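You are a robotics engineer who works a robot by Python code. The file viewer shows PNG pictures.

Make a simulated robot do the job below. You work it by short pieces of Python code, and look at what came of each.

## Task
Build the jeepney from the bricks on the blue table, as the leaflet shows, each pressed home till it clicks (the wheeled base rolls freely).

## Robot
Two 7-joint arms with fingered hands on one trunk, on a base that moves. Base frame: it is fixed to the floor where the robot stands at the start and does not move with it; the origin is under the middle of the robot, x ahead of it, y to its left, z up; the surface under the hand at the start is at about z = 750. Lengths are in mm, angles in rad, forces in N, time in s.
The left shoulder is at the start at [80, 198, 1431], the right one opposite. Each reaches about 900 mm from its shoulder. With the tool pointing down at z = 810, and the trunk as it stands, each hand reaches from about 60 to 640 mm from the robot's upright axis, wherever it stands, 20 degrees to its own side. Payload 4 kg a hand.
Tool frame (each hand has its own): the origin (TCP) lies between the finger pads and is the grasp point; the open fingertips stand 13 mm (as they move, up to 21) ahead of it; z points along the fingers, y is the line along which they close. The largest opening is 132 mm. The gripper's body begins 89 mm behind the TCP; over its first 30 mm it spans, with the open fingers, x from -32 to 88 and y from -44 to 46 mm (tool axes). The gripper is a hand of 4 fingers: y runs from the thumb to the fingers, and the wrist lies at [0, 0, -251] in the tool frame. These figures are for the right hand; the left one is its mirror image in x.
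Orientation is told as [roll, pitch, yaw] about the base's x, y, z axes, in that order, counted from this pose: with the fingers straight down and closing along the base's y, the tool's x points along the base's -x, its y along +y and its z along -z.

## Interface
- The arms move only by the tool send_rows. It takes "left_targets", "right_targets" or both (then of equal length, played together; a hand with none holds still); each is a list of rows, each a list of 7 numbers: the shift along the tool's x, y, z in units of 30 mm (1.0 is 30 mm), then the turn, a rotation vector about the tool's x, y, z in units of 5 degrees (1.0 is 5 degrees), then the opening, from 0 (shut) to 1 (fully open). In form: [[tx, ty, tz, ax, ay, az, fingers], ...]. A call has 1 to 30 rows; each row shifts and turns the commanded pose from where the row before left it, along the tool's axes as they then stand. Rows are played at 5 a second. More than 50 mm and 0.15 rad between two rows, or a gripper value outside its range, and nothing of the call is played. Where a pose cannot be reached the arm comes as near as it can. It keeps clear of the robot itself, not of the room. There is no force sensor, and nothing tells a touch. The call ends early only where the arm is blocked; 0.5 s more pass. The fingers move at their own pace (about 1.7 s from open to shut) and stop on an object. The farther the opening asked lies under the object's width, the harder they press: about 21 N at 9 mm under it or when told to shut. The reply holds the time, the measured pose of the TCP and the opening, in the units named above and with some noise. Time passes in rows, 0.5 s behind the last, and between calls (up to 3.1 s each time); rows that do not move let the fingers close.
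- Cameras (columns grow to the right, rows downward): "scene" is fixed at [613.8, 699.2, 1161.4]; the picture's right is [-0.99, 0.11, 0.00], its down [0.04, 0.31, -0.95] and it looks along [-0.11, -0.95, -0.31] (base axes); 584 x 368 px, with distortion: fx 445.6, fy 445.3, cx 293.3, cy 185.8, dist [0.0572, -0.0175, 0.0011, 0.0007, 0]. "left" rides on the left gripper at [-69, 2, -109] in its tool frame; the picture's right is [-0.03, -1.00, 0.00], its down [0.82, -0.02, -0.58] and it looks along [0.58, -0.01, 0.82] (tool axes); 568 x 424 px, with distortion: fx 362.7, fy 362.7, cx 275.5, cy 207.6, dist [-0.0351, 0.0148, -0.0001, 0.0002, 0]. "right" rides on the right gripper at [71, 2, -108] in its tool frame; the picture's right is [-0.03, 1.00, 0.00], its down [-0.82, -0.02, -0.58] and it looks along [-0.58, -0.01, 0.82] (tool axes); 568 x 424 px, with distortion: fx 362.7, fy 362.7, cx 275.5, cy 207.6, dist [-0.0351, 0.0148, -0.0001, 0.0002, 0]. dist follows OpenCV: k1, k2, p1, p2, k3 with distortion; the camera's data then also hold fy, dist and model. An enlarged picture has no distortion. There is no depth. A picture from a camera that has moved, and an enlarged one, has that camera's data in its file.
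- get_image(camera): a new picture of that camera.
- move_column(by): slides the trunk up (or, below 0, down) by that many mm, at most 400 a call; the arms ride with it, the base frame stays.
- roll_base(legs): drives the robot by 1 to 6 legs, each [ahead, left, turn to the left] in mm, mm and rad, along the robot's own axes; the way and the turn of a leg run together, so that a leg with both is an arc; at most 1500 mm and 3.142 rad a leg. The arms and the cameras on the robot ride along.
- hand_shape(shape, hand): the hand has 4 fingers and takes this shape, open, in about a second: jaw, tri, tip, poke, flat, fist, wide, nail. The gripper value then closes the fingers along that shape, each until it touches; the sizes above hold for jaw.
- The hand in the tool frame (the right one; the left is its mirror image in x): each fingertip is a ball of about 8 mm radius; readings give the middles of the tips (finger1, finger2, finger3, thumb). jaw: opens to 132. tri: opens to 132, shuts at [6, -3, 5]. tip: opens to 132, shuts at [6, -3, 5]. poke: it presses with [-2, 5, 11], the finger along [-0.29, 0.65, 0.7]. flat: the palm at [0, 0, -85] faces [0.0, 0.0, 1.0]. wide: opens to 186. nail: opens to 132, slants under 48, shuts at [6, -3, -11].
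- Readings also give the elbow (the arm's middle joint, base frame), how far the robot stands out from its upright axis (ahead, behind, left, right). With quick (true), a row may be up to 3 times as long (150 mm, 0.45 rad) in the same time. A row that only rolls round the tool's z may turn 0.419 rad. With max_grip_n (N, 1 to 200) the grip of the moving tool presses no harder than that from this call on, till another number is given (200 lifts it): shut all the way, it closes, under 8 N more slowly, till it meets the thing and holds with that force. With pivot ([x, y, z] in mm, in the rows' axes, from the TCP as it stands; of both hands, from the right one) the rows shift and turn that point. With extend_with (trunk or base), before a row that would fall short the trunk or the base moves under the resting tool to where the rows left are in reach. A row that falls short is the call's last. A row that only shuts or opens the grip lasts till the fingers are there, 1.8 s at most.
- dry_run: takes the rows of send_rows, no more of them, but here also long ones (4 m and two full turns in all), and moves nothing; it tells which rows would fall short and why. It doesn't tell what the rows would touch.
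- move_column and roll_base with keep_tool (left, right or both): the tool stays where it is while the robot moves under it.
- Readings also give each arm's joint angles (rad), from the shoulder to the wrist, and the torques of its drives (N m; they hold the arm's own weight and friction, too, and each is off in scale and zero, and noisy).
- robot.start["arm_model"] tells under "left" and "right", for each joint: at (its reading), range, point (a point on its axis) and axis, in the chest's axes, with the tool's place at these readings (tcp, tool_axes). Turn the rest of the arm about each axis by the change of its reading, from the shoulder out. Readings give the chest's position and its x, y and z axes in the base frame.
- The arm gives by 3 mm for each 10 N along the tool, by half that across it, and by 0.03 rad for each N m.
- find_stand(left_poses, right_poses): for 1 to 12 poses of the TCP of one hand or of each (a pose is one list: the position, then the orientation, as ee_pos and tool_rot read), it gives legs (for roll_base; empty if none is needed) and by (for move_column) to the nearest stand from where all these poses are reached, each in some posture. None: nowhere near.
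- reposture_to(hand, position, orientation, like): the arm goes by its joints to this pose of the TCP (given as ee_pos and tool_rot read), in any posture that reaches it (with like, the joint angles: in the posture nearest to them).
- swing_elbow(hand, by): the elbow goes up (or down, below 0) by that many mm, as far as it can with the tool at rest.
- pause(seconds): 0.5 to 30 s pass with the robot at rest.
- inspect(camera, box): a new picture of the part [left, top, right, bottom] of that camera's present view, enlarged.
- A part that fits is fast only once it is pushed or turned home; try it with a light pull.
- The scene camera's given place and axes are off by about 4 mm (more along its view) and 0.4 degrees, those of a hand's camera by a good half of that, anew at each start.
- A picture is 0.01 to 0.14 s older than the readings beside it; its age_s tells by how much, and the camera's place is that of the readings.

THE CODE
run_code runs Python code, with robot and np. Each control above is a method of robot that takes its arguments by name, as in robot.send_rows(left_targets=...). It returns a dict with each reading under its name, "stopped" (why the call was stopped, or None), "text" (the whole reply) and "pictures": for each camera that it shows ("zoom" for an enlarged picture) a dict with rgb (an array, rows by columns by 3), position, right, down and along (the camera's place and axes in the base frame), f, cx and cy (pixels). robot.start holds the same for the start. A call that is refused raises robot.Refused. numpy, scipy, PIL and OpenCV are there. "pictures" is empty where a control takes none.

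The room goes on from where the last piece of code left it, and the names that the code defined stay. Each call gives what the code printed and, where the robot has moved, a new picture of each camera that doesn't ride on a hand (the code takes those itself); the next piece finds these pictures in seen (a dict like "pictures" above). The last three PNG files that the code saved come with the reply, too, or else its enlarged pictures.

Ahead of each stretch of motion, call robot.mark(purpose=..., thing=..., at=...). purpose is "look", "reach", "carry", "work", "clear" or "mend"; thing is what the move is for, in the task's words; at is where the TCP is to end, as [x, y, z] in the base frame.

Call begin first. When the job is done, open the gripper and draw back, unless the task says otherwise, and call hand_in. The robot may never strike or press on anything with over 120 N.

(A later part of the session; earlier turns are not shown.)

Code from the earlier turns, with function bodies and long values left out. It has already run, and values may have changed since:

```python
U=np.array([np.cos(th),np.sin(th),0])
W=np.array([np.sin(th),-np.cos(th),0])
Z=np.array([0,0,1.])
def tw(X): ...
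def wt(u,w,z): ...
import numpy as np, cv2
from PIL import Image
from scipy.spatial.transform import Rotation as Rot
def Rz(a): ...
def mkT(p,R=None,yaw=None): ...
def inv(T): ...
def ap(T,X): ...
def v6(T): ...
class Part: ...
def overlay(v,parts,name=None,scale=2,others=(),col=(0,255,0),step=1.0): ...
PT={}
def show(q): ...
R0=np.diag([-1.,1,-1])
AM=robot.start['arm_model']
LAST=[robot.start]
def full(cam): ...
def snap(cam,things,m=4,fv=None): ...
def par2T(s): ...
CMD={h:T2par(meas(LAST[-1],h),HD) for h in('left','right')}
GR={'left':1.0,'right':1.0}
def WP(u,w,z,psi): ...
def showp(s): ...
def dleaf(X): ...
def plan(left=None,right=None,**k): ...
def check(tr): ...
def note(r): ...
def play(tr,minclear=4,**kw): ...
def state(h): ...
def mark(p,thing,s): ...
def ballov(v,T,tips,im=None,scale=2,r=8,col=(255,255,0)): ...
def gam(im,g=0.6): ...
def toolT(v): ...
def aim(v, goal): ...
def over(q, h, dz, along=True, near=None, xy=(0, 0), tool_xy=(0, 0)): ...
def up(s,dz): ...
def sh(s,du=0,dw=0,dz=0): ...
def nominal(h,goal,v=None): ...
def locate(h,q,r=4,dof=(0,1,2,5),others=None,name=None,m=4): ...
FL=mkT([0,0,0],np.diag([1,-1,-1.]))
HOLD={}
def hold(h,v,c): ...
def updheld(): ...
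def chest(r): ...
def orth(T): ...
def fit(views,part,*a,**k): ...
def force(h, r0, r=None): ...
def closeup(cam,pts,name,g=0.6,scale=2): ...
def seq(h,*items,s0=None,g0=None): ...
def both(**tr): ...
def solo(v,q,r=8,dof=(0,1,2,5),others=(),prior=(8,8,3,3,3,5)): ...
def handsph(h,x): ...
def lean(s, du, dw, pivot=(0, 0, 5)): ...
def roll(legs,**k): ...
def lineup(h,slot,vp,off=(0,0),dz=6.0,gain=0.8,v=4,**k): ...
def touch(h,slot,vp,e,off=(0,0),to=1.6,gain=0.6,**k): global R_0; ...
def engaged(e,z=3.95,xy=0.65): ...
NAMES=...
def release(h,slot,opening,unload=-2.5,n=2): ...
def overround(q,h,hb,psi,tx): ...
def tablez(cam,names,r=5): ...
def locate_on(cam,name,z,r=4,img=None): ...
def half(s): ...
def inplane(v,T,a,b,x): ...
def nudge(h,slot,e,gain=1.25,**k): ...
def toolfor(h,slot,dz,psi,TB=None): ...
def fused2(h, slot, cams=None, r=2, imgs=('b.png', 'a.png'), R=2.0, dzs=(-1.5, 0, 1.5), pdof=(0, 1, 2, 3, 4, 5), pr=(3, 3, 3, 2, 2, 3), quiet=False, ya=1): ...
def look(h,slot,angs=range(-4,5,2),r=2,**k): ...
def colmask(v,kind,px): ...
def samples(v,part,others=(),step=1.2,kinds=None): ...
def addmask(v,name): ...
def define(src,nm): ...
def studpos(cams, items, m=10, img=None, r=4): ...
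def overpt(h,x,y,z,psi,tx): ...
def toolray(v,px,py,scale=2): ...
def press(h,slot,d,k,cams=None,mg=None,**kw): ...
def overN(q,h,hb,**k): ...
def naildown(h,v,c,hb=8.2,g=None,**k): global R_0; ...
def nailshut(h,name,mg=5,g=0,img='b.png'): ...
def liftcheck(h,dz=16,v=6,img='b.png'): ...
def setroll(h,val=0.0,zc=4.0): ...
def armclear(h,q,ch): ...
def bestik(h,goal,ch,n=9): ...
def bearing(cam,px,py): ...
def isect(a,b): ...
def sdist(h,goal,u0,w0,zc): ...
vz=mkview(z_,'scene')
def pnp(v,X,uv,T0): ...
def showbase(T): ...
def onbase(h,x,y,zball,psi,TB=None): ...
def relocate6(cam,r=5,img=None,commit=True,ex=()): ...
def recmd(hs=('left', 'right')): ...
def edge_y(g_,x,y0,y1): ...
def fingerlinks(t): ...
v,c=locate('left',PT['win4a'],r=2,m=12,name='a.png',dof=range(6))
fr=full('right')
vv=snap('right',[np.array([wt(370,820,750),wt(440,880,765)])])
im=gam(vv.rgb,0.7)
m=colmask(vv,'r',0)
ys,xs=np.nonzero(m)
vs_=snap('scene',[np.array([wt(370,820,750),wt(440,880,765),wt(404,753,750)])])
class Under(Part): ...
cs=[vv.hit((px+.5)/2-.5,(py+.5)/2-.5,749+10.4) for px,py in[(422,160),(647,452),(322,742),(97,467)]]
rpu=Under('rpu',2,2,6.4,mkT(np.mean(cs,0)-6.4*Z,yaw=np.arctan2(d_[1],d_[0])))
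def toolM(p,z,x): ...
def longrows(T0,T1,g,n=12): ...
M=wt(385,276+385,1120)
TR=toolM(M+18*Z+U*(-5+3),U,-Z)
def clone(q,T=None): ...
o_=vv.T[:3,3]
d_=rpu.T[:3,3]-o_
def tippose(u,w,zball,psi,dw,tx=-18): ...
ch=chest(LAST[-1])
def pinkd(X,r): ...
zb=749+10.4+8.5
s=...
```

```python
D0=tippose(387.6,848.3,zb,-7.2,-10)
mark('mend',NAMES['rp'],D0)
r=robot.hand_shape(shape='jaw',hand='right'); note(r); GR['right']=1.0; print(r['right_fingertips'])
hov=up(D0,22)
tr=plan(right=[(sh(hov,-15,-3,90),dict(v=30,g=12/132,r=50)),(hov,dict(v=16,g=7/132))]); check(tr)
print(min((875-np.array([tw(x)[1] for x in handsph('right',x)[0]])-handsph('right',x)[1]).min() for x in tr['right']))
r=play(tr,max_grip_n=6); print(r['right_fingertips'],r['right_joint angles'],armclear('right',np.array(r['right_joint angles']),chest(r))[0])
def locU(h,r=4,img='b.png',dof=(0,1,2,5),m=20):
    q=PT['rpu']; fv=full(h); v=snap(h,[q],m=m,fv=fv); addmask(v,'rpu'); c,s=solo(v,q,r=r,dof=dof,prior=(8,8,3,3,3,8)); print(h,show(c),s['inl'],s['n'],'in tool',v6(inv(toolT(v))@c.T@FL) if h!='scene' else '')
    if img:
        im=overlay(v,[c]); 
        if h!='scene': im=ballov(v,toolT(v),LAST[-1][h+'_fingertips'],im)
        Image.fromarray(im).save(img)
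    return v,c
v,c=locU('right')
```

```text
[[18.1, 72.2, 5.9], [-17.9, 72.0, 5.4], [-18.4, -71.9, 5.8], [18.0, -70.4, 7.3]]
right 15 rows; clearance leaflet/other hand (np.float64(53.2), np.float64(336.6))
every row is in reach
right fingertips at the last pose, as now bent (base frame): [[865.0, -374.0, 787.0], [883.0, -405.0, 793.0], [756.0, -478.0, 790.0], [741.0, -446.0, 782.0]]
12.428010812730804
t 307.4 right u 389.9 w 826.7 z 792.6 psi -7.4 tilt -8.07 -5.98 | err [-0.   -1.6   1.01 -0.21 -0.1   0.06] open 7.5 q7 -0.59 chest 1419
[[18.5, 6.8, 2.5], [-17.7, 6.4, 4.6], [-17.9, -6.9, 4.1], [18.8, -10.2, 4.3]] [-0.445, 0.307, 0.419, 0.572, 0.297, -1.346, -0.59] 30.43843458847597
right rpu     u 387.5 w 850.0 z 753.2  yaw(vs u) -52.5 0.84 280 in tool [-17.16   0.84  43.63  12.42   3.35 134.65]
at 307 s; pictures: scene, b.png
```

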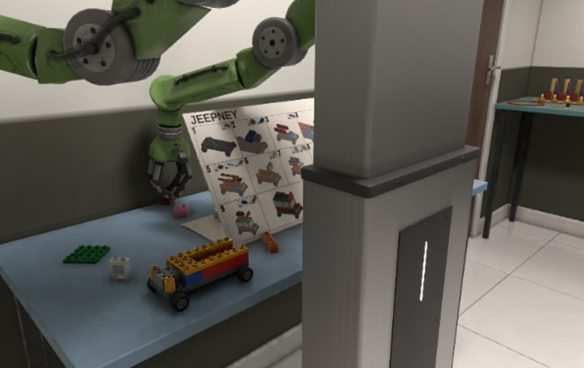

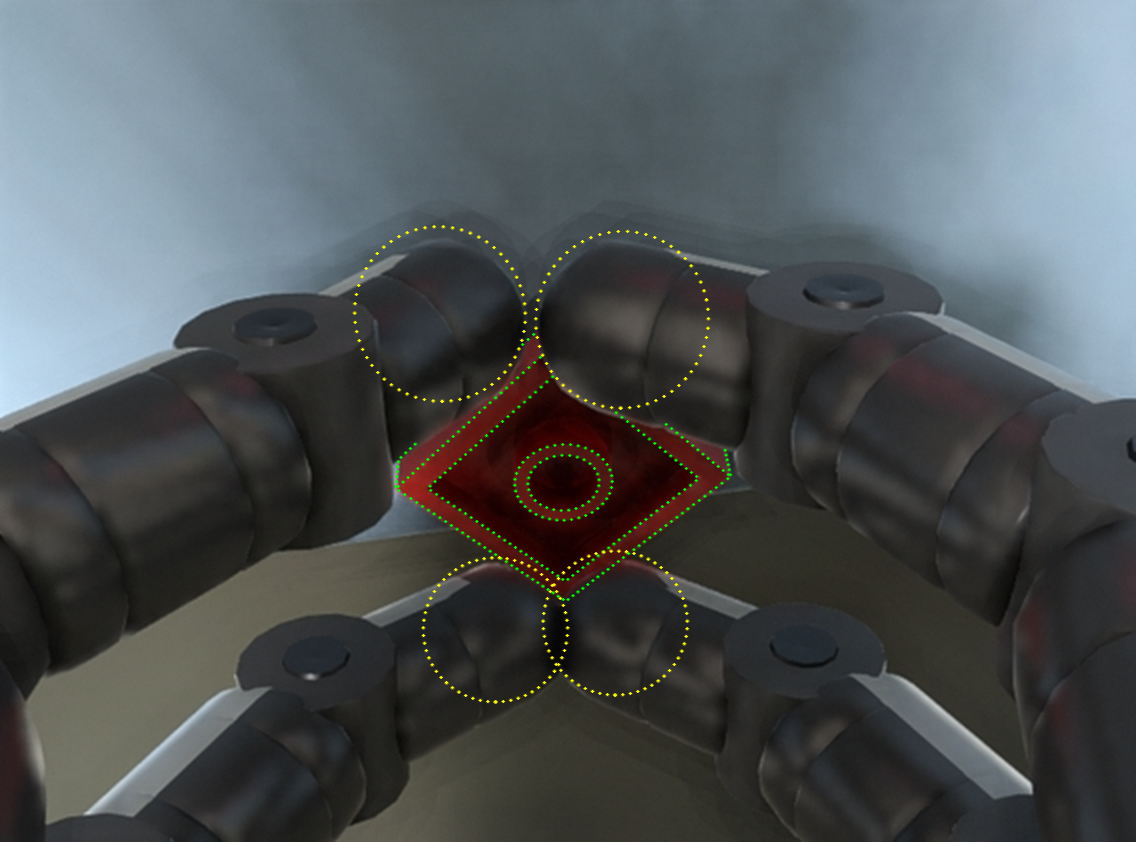

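```python
PT['rpu'].T=c.T; P0=tw(c.T[:3,3]); zb=P0[2]+6.4+8.3
goal=tippose(P0[0],P0[1]-1.0,zb,-7.4,-10); s=aim(v,goal); s[3:]=CMD['right'][3:]; print(showp(s)); R_0=LAST[-1]
r=play(plan(right=[(up(s,7),dict(v=6,g=11/132,r=3)),(s,dict(v=2.5))])); print(r['right_fingertips'],force('right',R_0),armclear('right',np.array(r['right_joint angles']),chest(r))[0])
v,c=locU('right',r=3)
closeup('scene',[c.T[:3,3]+[40,40,50],c.T[:3,3]-[40,40,10]],'a.png',g=0.6)
```

```text
u 390.8 w 831.8 z 768.0 psi -7.2 tilt -7.97 -6.04
t 309.5 right u 391.4 w 830.9 z 769.0 psi -7.3 tilt -8.13 -6.22 | err [ 0.65 -0.89  0.98 -0.14 -0.15 -0.18] open 10.9 q7 -0.62 chest 1419
[[18.3, 12.6, 4.5], [-17.6, 12.6, 5.3], [-17.5, -12.2, 4.3], [19.3, -13.1, 4.9]] [-0.31  0.07  2.9 ] 23.892250925032982
right rpu     u 387.4 w 850.5 z 752.3  yaw(vs u) -52.7 0.84 241 in tool [-17.68  -0.96  21.04  12.76   3.42 134.95]
at 310 s; pictures: scene, b.png, a.png
```

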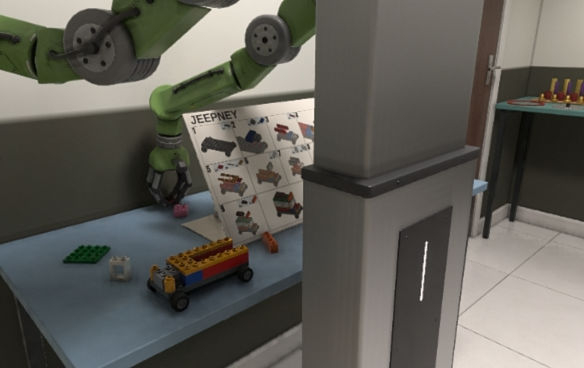

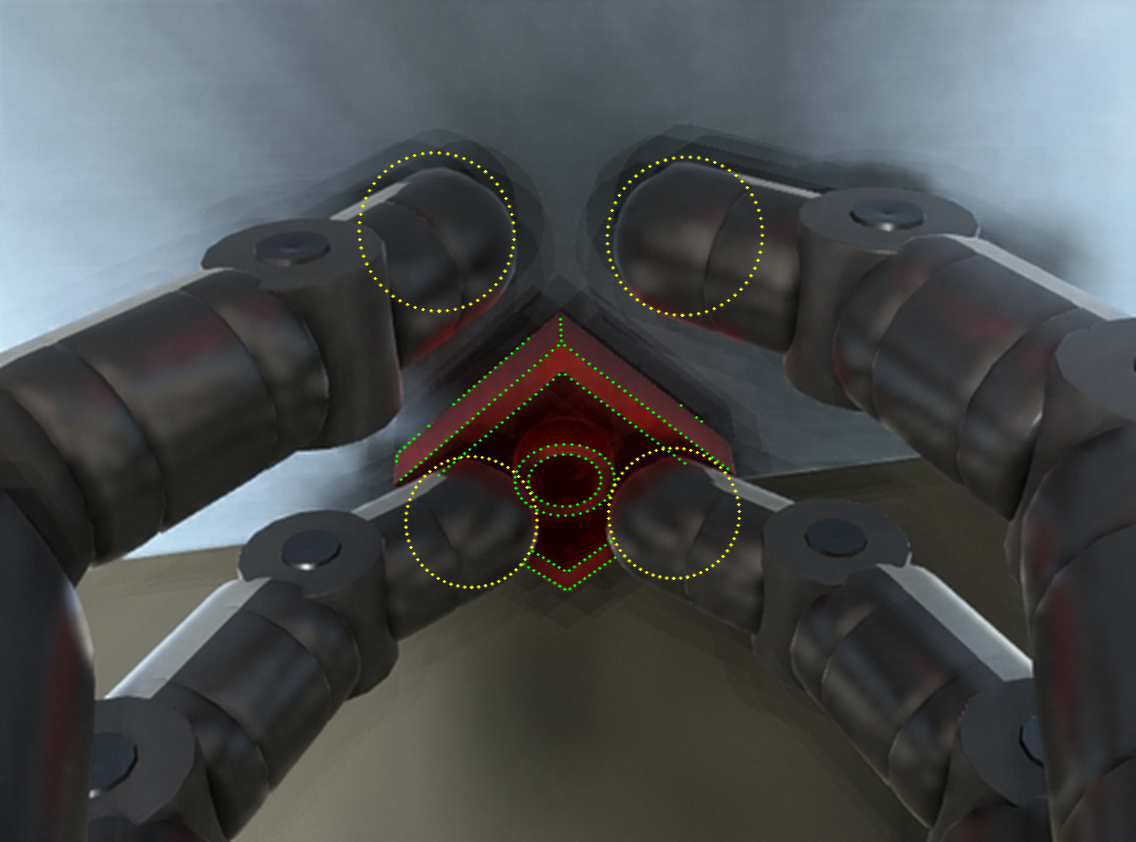

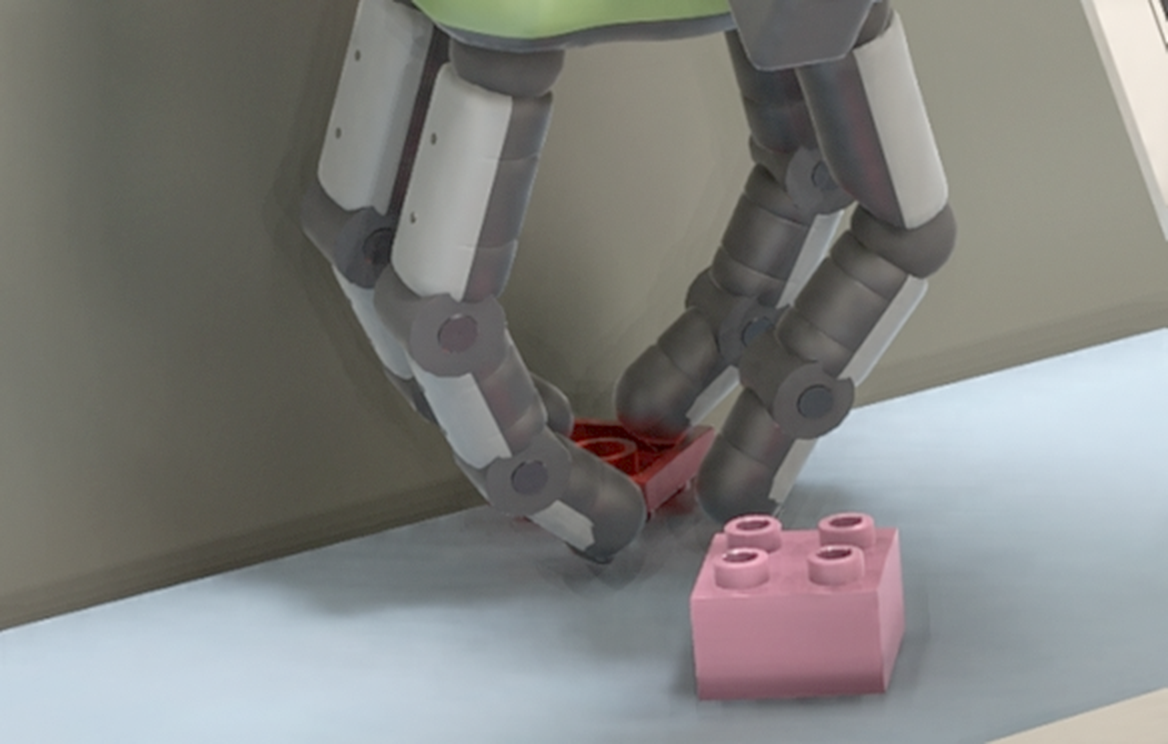

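```python
base_=CMD['right'].copy(); ref=tippose(P0[0],P0[1]-1.0,zb,-7.4,-10); off=base_-ref; off[2]-=1.6
def dp(u,w,dw): return tippose(u,w,zb,-7.4,dw)+off
r=play(plan(right=[(up(base_,-1.6),dict(v=2,r=0)),(dp(372,838,-8),dict(v=6))])); print(r['right_fingertips'],force('right',R_0))
PT['rpu'].T[:3,3]+=wt(372-P0[0],838-P0[1]+1,0); v,c=locU('right',r=6); PT['rpu'].T=c.T
```

```text
t 311.2 right u 377.1 w 823.3 z 770.1 psi -7.2 tilt -6.91 -5.10 | err [ 1.83  2.09  2.99  0.04 -0.53 -0.27] open 11.1 q7 -0.65 chest 1420
[[18.3, 12.6, 4.5], [-17.9, 13.1, 6.0], [-18.1, -11.3, 3.5], [19.3, -13.1, 4.9]] [0.97 0.17 6.69]
right rpu     u 376.6 w 842.2 z 752.9  yaw(vs u) -53.5 0.86 234 in tool [-18.21   2.43  21.19  10.74   2.77 136.07]
at 311 s; pictures: scene, b.png
```

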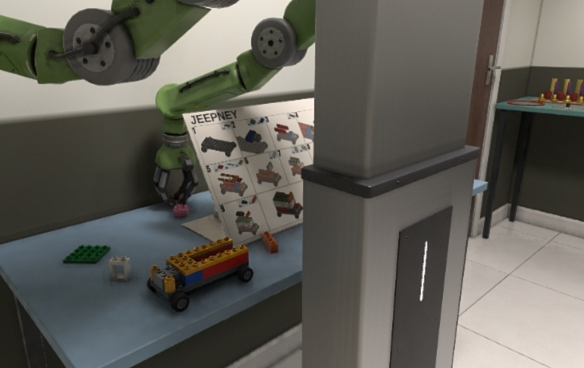

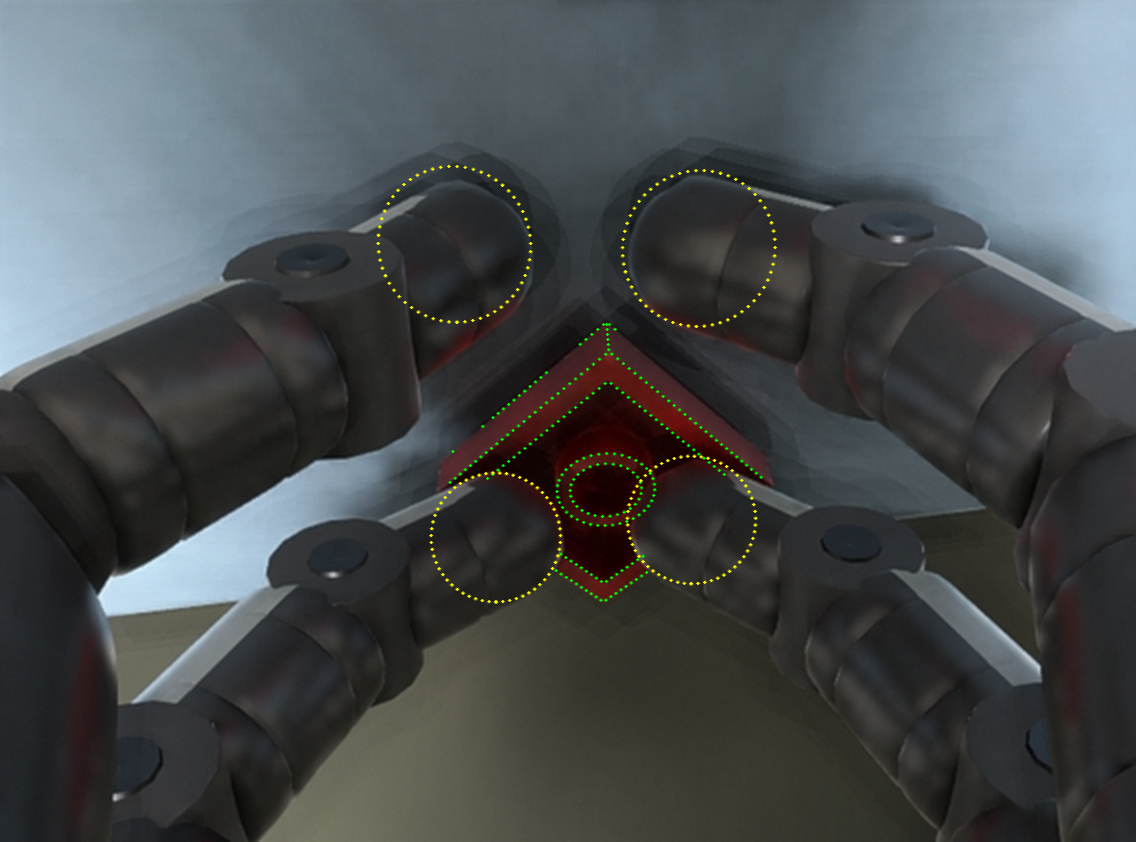

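```python
def followcheck(r_=6):
    T=toolT(full('right')); q=PT['rpu']; p=ap(T,[-18.2,2.4,21.2]); q.T[:2,3]=p[:2]; v,c=locU('right',r=r_); PT['rpu'].T=c.T; return v,c
r=play(plan(right=[(dp(335,829,-4),dict(v=11,r=20)),(dp(318,815,0),dict(v=11))])); print(r['right_fingertips'],force('right',R_0),armclear('right',np.array(r['right_joint angles']),chest(r))[0])
v,c=followcheck(); e=ap(inv(toolT(v)),c.T[:3,3])
if abs(e[0]+18)<6 and abs(e[1])<7:
    r=play(plan(right=[(dp(277,783,9),dict(v=11))])); print(r['right_fingertips'],force('right',R_0),armclear('right',np.array(r['right_joint angles']),chest(r))[0])
    v,c=followcheck()
```

```text
t 313.3 right u 324.0 w 802.5 z 774.3 psi -7.0 tilt -0.59 -0.81 | err [ 2.7   2.54  4.57  0.2  -0.59 -0.81] open 11.4 q7 -0.73 chest 1420
[[18.3, 12.6, 4.5], [-18.8, 13.0, 5.3], [-18.1, -15.4, 6.5], [19.3, -13.1, 4.9]] [1.93 4.63 6.29] 27.384670742357443
right rpu     u 316.6 w 819.1 z 753.2  yaw(vs u) -47.6 0.89 241 in tool [-19.36  -2.79  22.78   1.34   0.1  130.37]
t 315.2 right u 283.0 w 773.6 z 777.7 psi -6.9 tilt 6.24 4.89 | err [ 2.73  3.24  5.35  0.33 -0.94 -0.54] open 11.5 q7 -0.76 chest 1420
[[18.3, 12.6, 4.5], [-18.7, 15.7, 6.2], [-18.0, -12.9, 4.8], [19.3, -13.1, 4.9]] [2.69 4.13 8.25] 32.90242177491834
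right rpu     u 284.4 w 790.9 z 754.3  yaw(vs u) -47.7 0.69 160 in tool [-22.63   5.11  21.96  -9.49  -2.88 130.62]
at 315 s; pictures: scene, b.png
```

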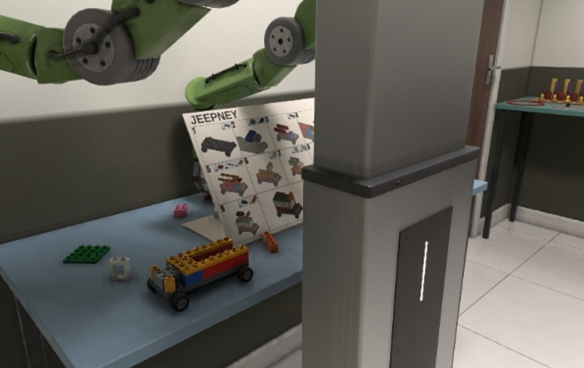

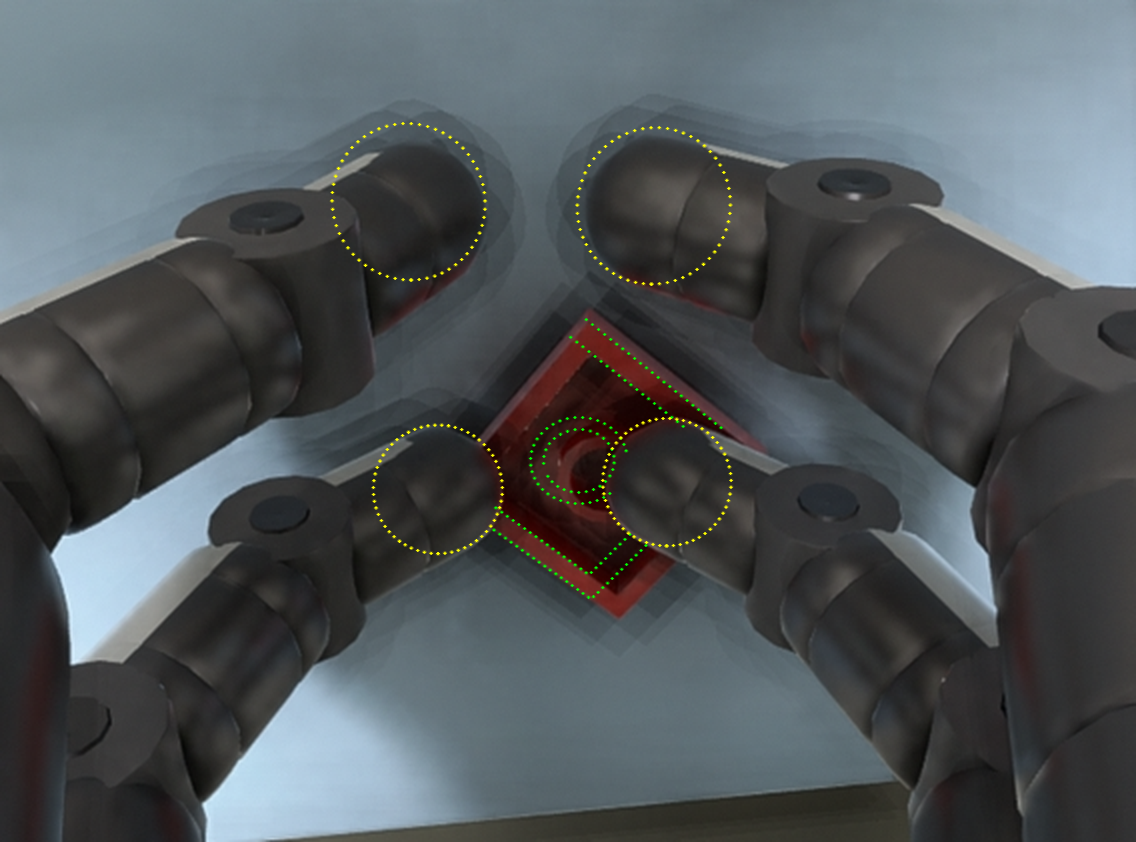

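```python
a=sh(CMD['right'],2.5,3.0,1.5)
r=play(plan(right=[(a,dict(v=2,r=0)),(up(a,20),dict(v=6))])); print(r['right_fingertips'])
PT['rpu'].T[:3,3]+=wt(2.5,2.0,-1); v,c=locU('right',r=7); PT['rpu'].T=c.T
```

```text
t 317.2 right u 281.7 w 773.0 z 795.7 psi -7.3 tilt 6.99 5.32 | err [-1.06 -0.36  1.85 -0.11 -0.18 -0.12] open 11.3 q7 -0.71 chest 1420
[[18.3, 12.6, 4.5], [-17.8, 13.2, 5.0], [-18.6, -13.6, 6.0], [19.3, -13.1, 4.9]]
right rpu     u 278.9 w 794.1 z 753.2  yaw(vs u) -50.6 0.9 234 in tool [-29.62   1.88  38.98 -10.72  -2.93 132.99]
at 317 s; pictures: scene, b.png
```

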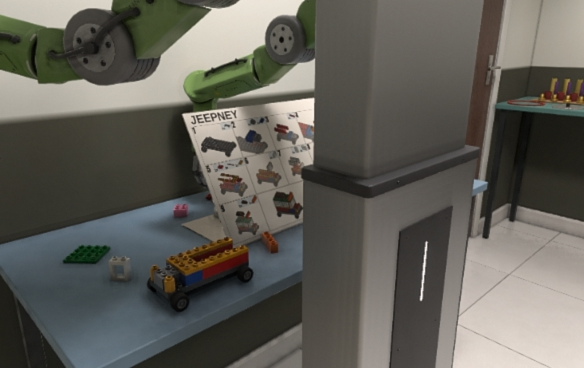

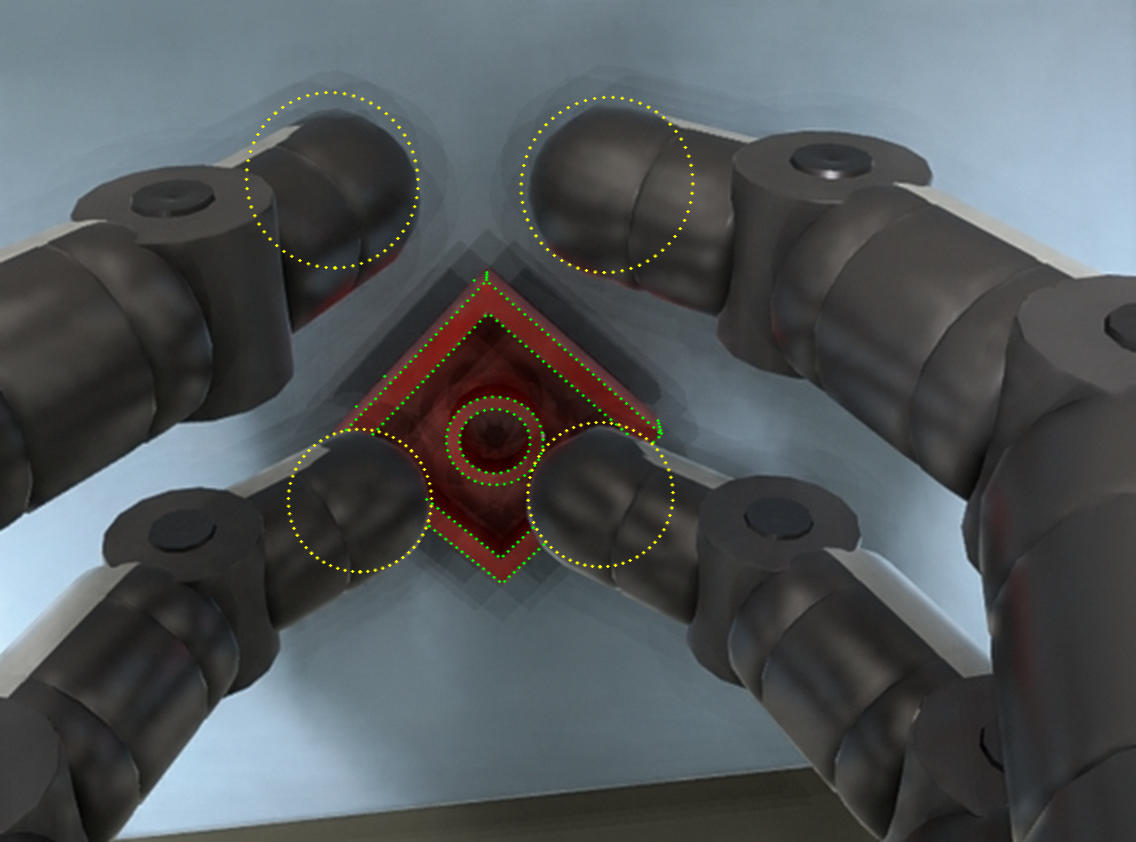

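```python
def overU(c,h,hb,near,tx): return over(c,h,hb-4.03,near=near,tool_xy=(tx,0))
hov=nominal('right',overU(c,'right',10.2+16,39,18),v); print(showp(hov))
tr=plan(right=[(hov,dict(v=12,g=41/132))]); check(tr)
def walld(h,tr): return min((875-np.array([tw(x)[1] for x in handsph(h,x)[0]])-handsph(h,x)[1]).min() for x in tr)
print('wall',walld('right',tr['right']),'pink',min(pinkd(*handsph('right',x)) for x in tr['right']), 'low',min((handsph('right',x)[0][:,2]-handsph('right',x)[1]).min() for x in tr['right']))
r=play(tr); print(r['right_fingertips'],r['right_joint angles'],armclear('right',np.array(r['right_joint angles']),chest(r))[0])
v,c=locU('right',r=5); PT['rpu'].T=c.T
```

```text
u 292.2 w 810.6 z 778.0 psi 39.5 tilt 0.00 0.00
right 9 rows; clearance leaflet/other hand (np.float64(79.0), np.float64(432.8))
every row is in reach
right fingertips at the last pose, as now bent (base frame): [[708.0, -453.0, 774.0], [743.0, -461.0, 774.0], [736.0, -488.0, 773.0], [701.0, -478.0, 774.0]]
wall 5.410850207010299 pink 52.17354610597414 low 763.9805857629452
t 319.5 right u 292.1 w 810.1 z 779.1 psi 39.9 tilt -0.27 0.12 | err [-0.07 -0.5   1.12  0.43 -0.27  0.12] open 41.0 q7 -1.59 chest 1420
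[[18.6, 28.8, 5.3], [-17.9, 28.1, 5.0], [-17.5, -29.3, 6.5], [19.6, -27.7, 4.8]] [-0.232, 0.283, 0.412, 0.59, 0.442, -1.524, -1.588] 30.916107120050313
right rpu     u 279.5 w 794.9 z 753.4  yaw(vs u) -50.7 0.79 305 in tool [  17.16    1.16   26.53   -0.08   -0.43 -179.44]
at 319 s; pictures: scene, b.png
```

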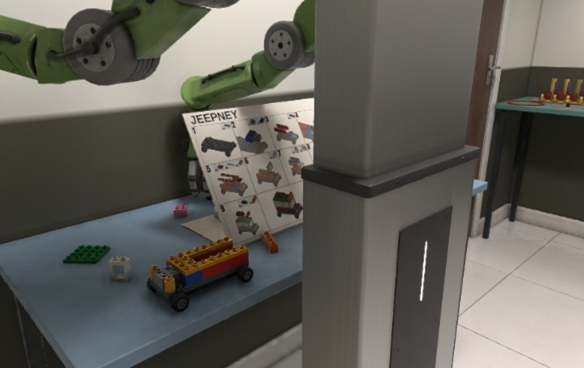

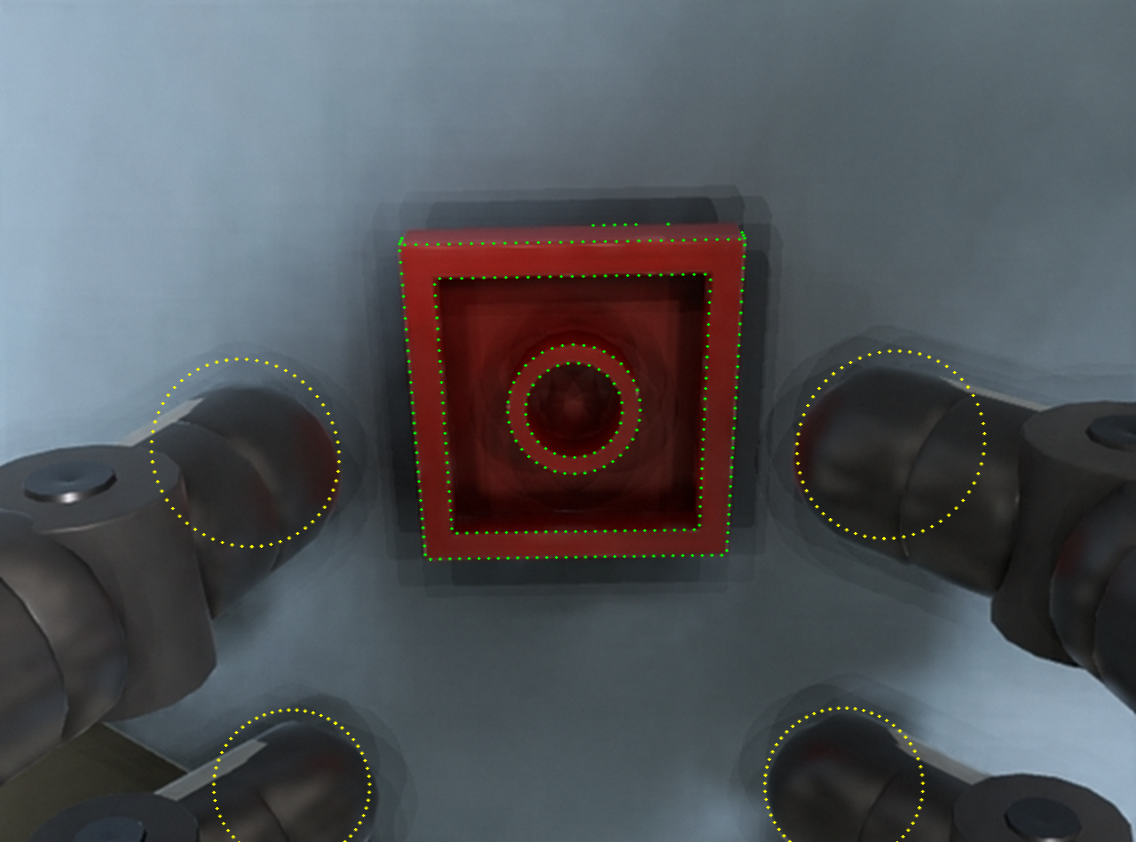

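```python
R_0=LAST[-1]; s=nominal('right',overU(c,'right',9.0,39,17.6),v)
r=play(plan(right=[(up(s,5),dict(v=6,r=3,g=39/132)),(s,dict(v=2.5))])); print(r['right_fingertips'],force('right',R_0),armclear('right',np.array(r['right_joint angles']),chest(r))[0])
v,c=locU('right',r=3,img=None); PT['rpu'].T=c.T; e=ap(inv(toolT(v)),c.T[:3,3])
if abs(e[1])<2 and abs(e[0]-17.6)<2:
    r=play(both(right=seq('right',('grip',21,2),('wait',2))),max_grip_n=8); print(r['right_fingertips'])
    v,c=locU('right',r=3,img='a.png',dof=range(6)); hold('right',v,c)
    r=play(plan(right=[(up(CMD['right'],14),dict(v=5))])); print(r['right_fingertips']); updheld()
    v,c=locU('right',r=3,dof=range(6)); hold('right',v,c)
```

```text
t 321.0 right u 292.5 w 810.5 z 763.2 psi 38.8 tilt -0.17 0.28 | err [-0.69  0.09  1.8  -0.1  -0.17  0.28] open 39.6 q7 -1.60 chest 1420
[[18.0, 26.9, 4.8], [-17.4, 26.9, 4.4], [-18.0, -28.4, 4.8], [19.2, -27.2, 5.2]] [-0.1   0.12  3.88] 26.980916887007325
right rpu     u 279.5 w 794.1 z 753.8  yaw(vs u) -50.7 0.79 318 in tool [ 17.93   0.47  11.85   0.09   0.14 179.58]
t 322.6 right u 292.7 w 810.4 z 764.0 psi 38.7 tilt -0.04 0.31 | err [-0.49 -0.01  2.6  -0.21 -0.04  0.31] open 24.4 q7 -1.60 chest 1420
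[[18.1, 21.5, 4.2], [-18.5, 9.1, 1.7], [-17.7, -7.4, 1.1], [18.6, -20.2, 5.2]]
right rpu     u 280.4 w 794.2 z 753.7  yaw(vs u) -51.0 0.73 317 in tool [ 17.87   1.31  11.46  -0.85  -0.16 179.87]
t 324.0 right u 292.3 w 810.2 z 777.2 psi 38.8 tilt -0.15 0.33 | err [-0.81 -0.25  1.8  -0.1  -0.15  0.33] open 24.2 q7 -1.57 chest 1420
[[18.1, 21.5, 4.2], [-18.5, 9.1, 1.7], [-17.7, -7.4, 1.1], [18.6, -20.2, 5.2]]
right rpu     u 281.2 w 793.9 z 765.3  yaw(vs u) -50.8 0.75 332 in tool [ 17.73   1.29  11.89  -1.22   0.32 179.72]
at 324 s; pictures: scene, a.png, b.png
```

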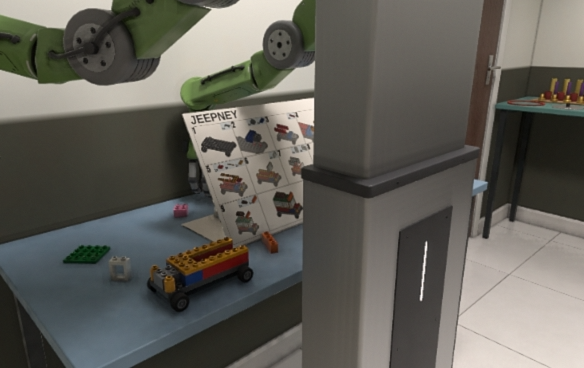

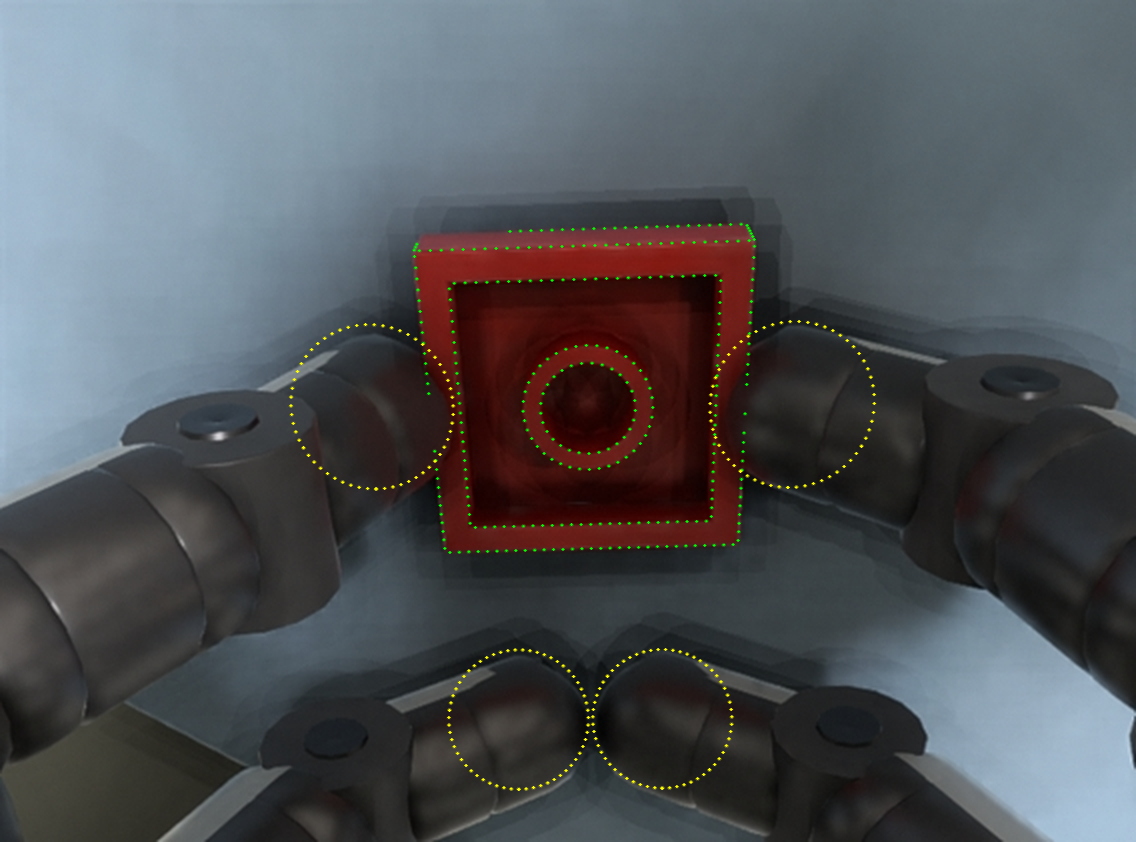

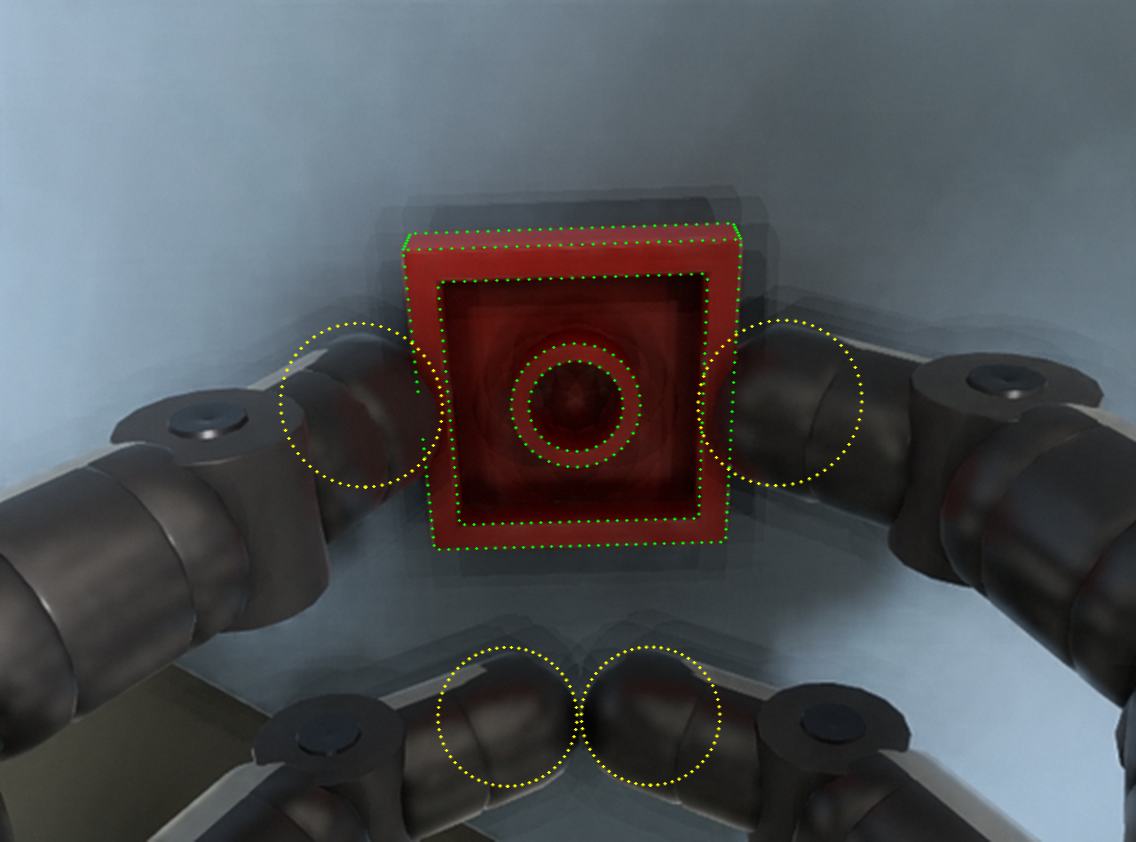

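```python
for h in ('left','right'): state(h)
print(LAST[-1]['robot x, y, heading'], tw(list(LAST[-1]['robot x, y, heading'][:2])+[0]))
print({k:v for k,v in LAST[-1].items() if k not in('pictures','text')})
vs=full('scene'); Image.fromarray(vs.rgb).resize((1168,736),Image.LANCZOS).save('a.png')
vr=full('right'); Image.fromarray(vr.rgb).resize((1136,848),Image.LANCZOS).save('b.png')
vl=full('left'); Image.fromarray(vl.rgb).resize((1136,848),Image.LANCZOS).save('c.png')
```

```text
t 324.0 left u 816.8 w 709.3 z 930.6 psi 5.1 tilt 0.11 -0.29 | err [ 1.77 -1.75  0.6   0.09  0.11 -0.29] open 16.1 q7 -2.87 chest 1420
t 324.0 right u 292.3 w 810.2 z 777.2 psi 38.8 tilt -0.15 0.33 | err [-0.81 -0.25  1.8  -0.1  -0.15  0.33] open 24.2 q7 -1.57 chest 1420
[470.5, 10.1, -0.927] [381.23 275.93   0.  ]
{'stopped': None, 'clock': 324.0, 'left_ee_pos': [1079.3, -72.5, 930.6], 'left_tool_rot': [0.005, -0.002, -0.834], 'left_gripper_width': 16.1, 'left_shape': 'tip', 'left_fingertips': [[-17.7, 12.0, 2.7], [17.8, 11.7, 3.8], [18.4, -12.9, 3.3], [-16.8, -12.9, 3.8]], 'left_joint angles': [0.586, -0.136, 0.862, 1.066, 2.337, 2.238, -2.869], 'left_joint torques': [0.67, 10.54, 11.27, 5.55, 0.03, 0.06, -0.14], 'left_elbow': [788.1, 27.7, 1151.0], 'right_ee_pos': [722.1, -469.5, 777.2], 'right_tool_rot': [-0.004, 0.005, -0.245], 'right_gripper_width': 24.2, 'right_shape': 'jaw', 'right_fingertips': [[18.1, 21.5, 4.2], [-18.5, 9.1, 1.7], [-17.7, -7.4, 1.1], [18.6, -20.2, 5.2]], 'right_joint angles': [-0.234, 0.3, 0.398, 0.572, 0.435, -1.508, -1.574], 'right_joint torques': [0.57, 15.17, 12.34, 7.13, -0.09, -0.02, 0.07], 'right_elbow': [505.8, -288.1, 1154.4], "right joints allow a turn about the tool's z of": [4.538, -1.396], 'trunk travel left (down, up)': [-832.0, 8.0], 'robot x, y, heading':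 [470.5, 10.1, -0.927], 'stands out': [596.0, 275.0, 491.0, 278.0], 'chest position': [474.7, 9.4, 1420.0], 'chest axes': [[0.6038, -0.7971, -0.0024], [0.7971, 0.6038, -0.0009], [0.0021, -0.0014, 1.0]]}
at 324 s; pictures: a.png, b.png, c.png
```

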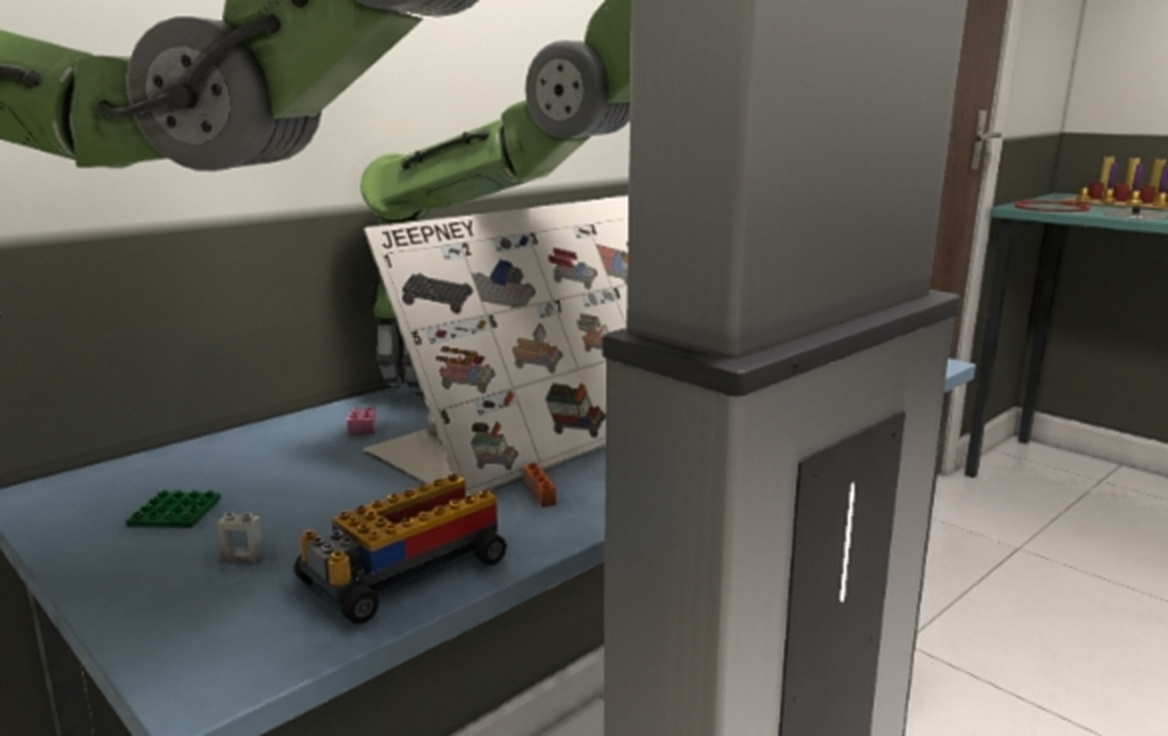

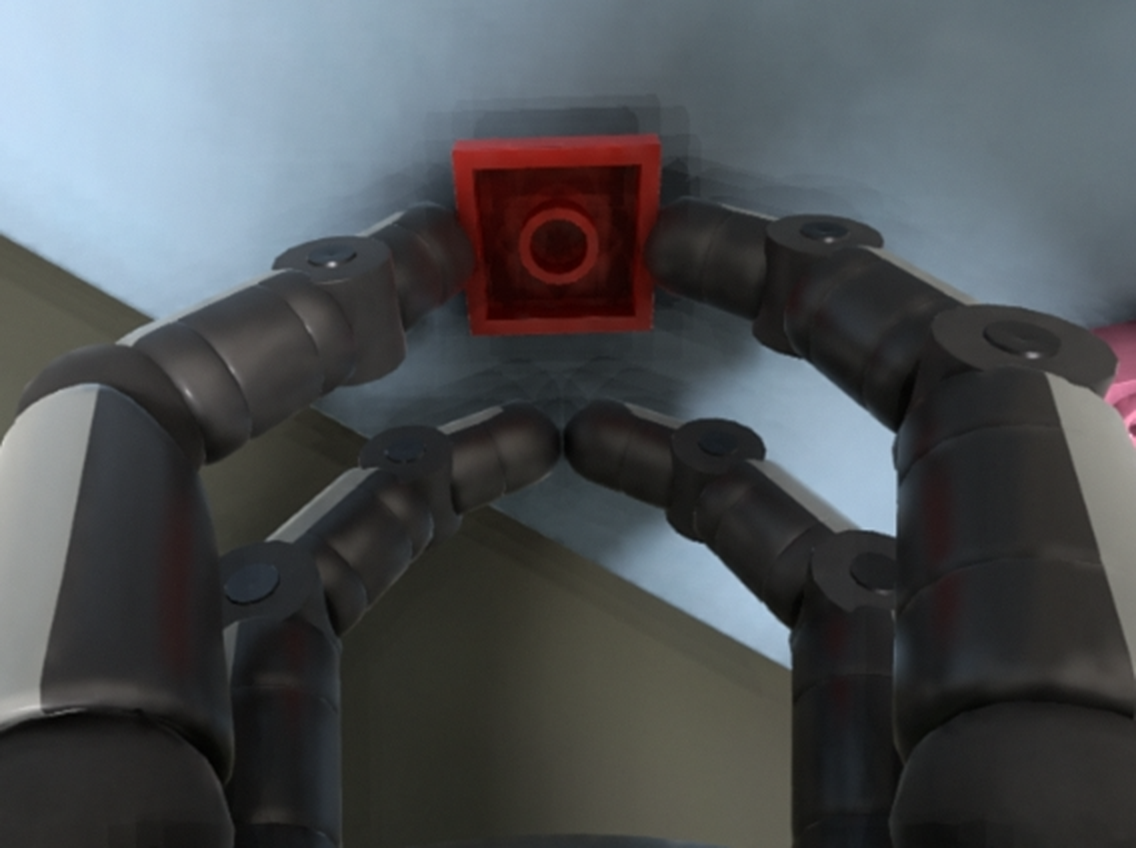

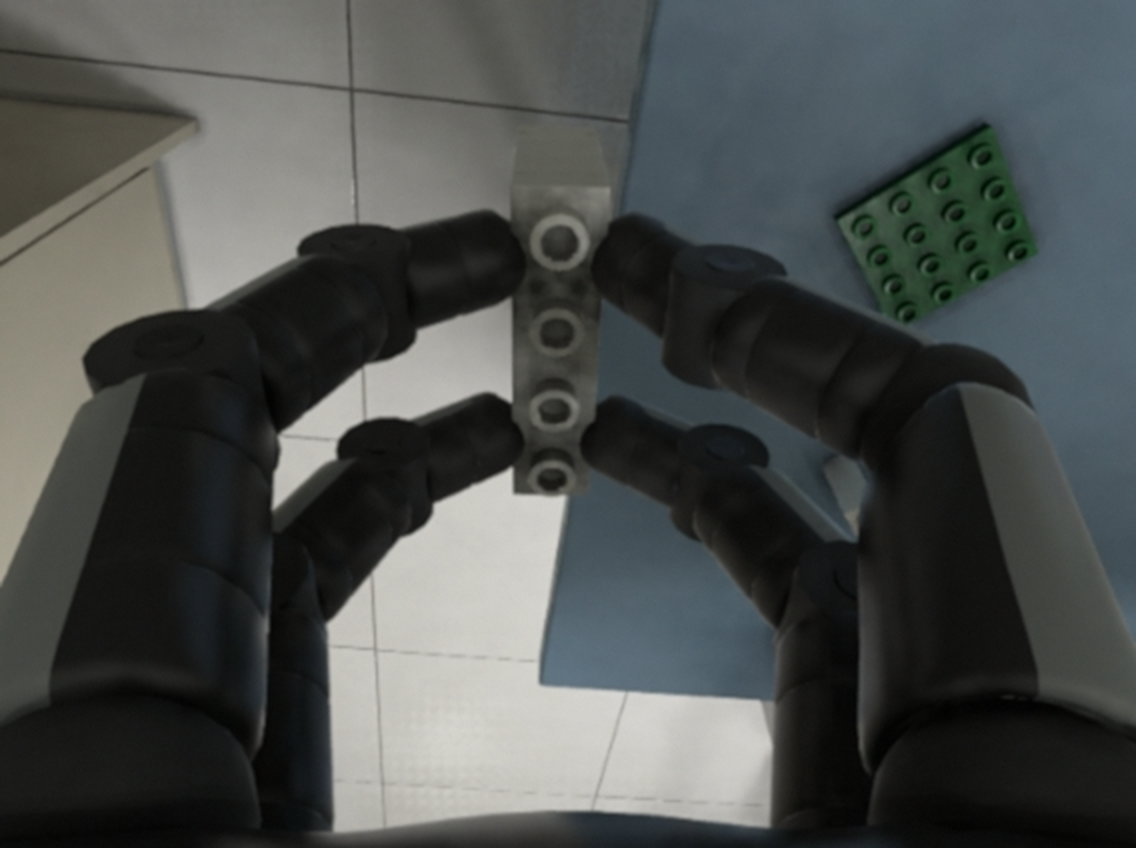

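```python
for h in ('left','right'): print(h,np.round(AM[h]['range'],2).tolist(), AM[h]['at'])
for i,r in enumerate(LAST):
    for h in ('left','right'):
        t=r.get(h+'_fingertips')
        if t is None: continue
        t=np.array(t); a=t[0,1]-t[3,1]; b=t[1,1]-t[2,1]
        if abs(a-b)>4: print(i,r['clock'],h,r[h+'_shape'],r[h+'_gripper_width'],'%.1f %.1f'%(a-16,b-16),t[:,2])
print(PT['base'].T, tw(PT['base'].T[:3,3]))
```

```text
left [[-1.87, 1.87], [-1.15, 2.16], [-0.45, 1.66], [0.03, 2.57], [-2.86, 2.86], [-2.86, 2.86], [-3.0, 3.0]] [-0.51732, 0.10978, 0.51662, 1.41703, 1.90939, 2.79288, -2.28551]
right [[-1.87, 1.87], [-1.15, 2.16], [-0.45, 1.66], [0.03, 2.57], [-2.86, 2.86], [-2.86, 2.86], [-3.0, 3.0]] [0.59655, -0.72728, 0.98192, 1.65963, 0.96063, -2.46842, -1.20672]
11 23.9 left tip 23.7 22.1 28.5 [4.6 5.7 6.2 5. ]
14 33.2 left tip 23.8 22.1 26.2 [4.6 4.6 4.3 5. ]
30 67.1 left tip 20.1 -4.8 26.0 [-1.6  5.7  4.8  0.5]
31 68.8 left tip 20.2 -4.8 24.4 [-1.6  5.7  5.5  0.5]
33 93.4 left tip 21.6 20.4 26.0 [5.1 6.3 6.3 5.1]
35 98.0 left tip 20.8 19.8 28.3 [5.2 5.1 5.5 5.2]
36 99.3 left tip 21.4 22.7 27.5 [6.4 5.5 5.5 5.4]
37 100.8 left tip 22.0 22.7 27.1 [6.4 6.  5.5 5.4]
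39 104.6 left tip 38.9 41.4 29.3 [5.8 3.3 2.6 5.4]
52 136.0 left tip 9.1 -4.0 11.2 [1.6 5.2 5.3 3.2]
53 137.7 left tip 9.1 -4.0 11.2 [1.6 5.2 5.3 3.2]
54 142.1 left tip 9.1 -4.0 11.2 [1.6 5.2 5.3 3.2]
55 143.6 left tip 9.1 -4.0 11.2 [1.6 5.2 5.3 3.2]
56 145.0 left tip 9.1 -4.0 11.2 [1.6 5.2 5.3 3.2]
57 146.1 left tip 9.1 -4.0 11.2 [1.6 5.2 5.3 3.2]
58 147.9 left tip 9.1 -4.0 11.2 [1.6 5.2 5.3 3.2]
59 150.5 left tip 9.1 -4.0 11.2 [1.6 5.2 5.3 3.2]
60 155.6 left tip 9.1 -4.0 11.2 [1.6 5.2 5.3 3.2]
61 157.1 left tip 9.1 -4.0 11.2 [1.6 5.2 5.3 3.2]
62 158.5 left tip 9.1 -4.0 9.5 [1.6 5.3 5.3 3.2]
63 159.4 left tip 9.2 -4.0 9.5 [1.6 5.3 5.3 3.2]
67 167.9 left tip 10.3 11.1 -2.8 [5.1 1.9 2.1 4.9]
68 169.5 left tip 10.2 11.1 -2.8 [5.1 1.9 2.1 4.9]
69 172.7 left tip 10.2 11.1 -2.8 [5.1 1.9 2.1 4.9]
70 174.2 left tip 10.2 11.1 -2.8 [5.1 1.9 2.1 4.9]
71 175.4 left tip 10.3 10.4 -2.8 [5.2 1.9 2.1 4.9]
72 176.3 left tip 10.4 10.4 -2.8 [5.2 1.9 2.1 4.9]
79 192.0 right nail 46.1 45.7 39.6 [-11.1 -10.8 -10.6  -6. ]
125 297.3 right nail 26.1 28.4 19.0 [-11.2 -11.6 -13.  -10.8]
126 298.7 right nail 21.5 24.6 12.7 [-10.  -13.1 -12.7 -10.8]
137 322.6 right jaw 24.4 25.7 0.5 [4.2 1.7 1.1 5.2]
138 324.0 right jaw 24.2 25.7 0.5 [4.2 1.7 1.1 5.2]
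[[  0.8   -0.6   -0.   698.77]
 [  0.6    0.8   -0.    -6.12]
 [  0.    -0.     1.   770.85]
 [  0.     0.     0.     1.  ]] [553.44 426.64 770.85]
at 324 s; pictures: none, as the robot has not moved
```

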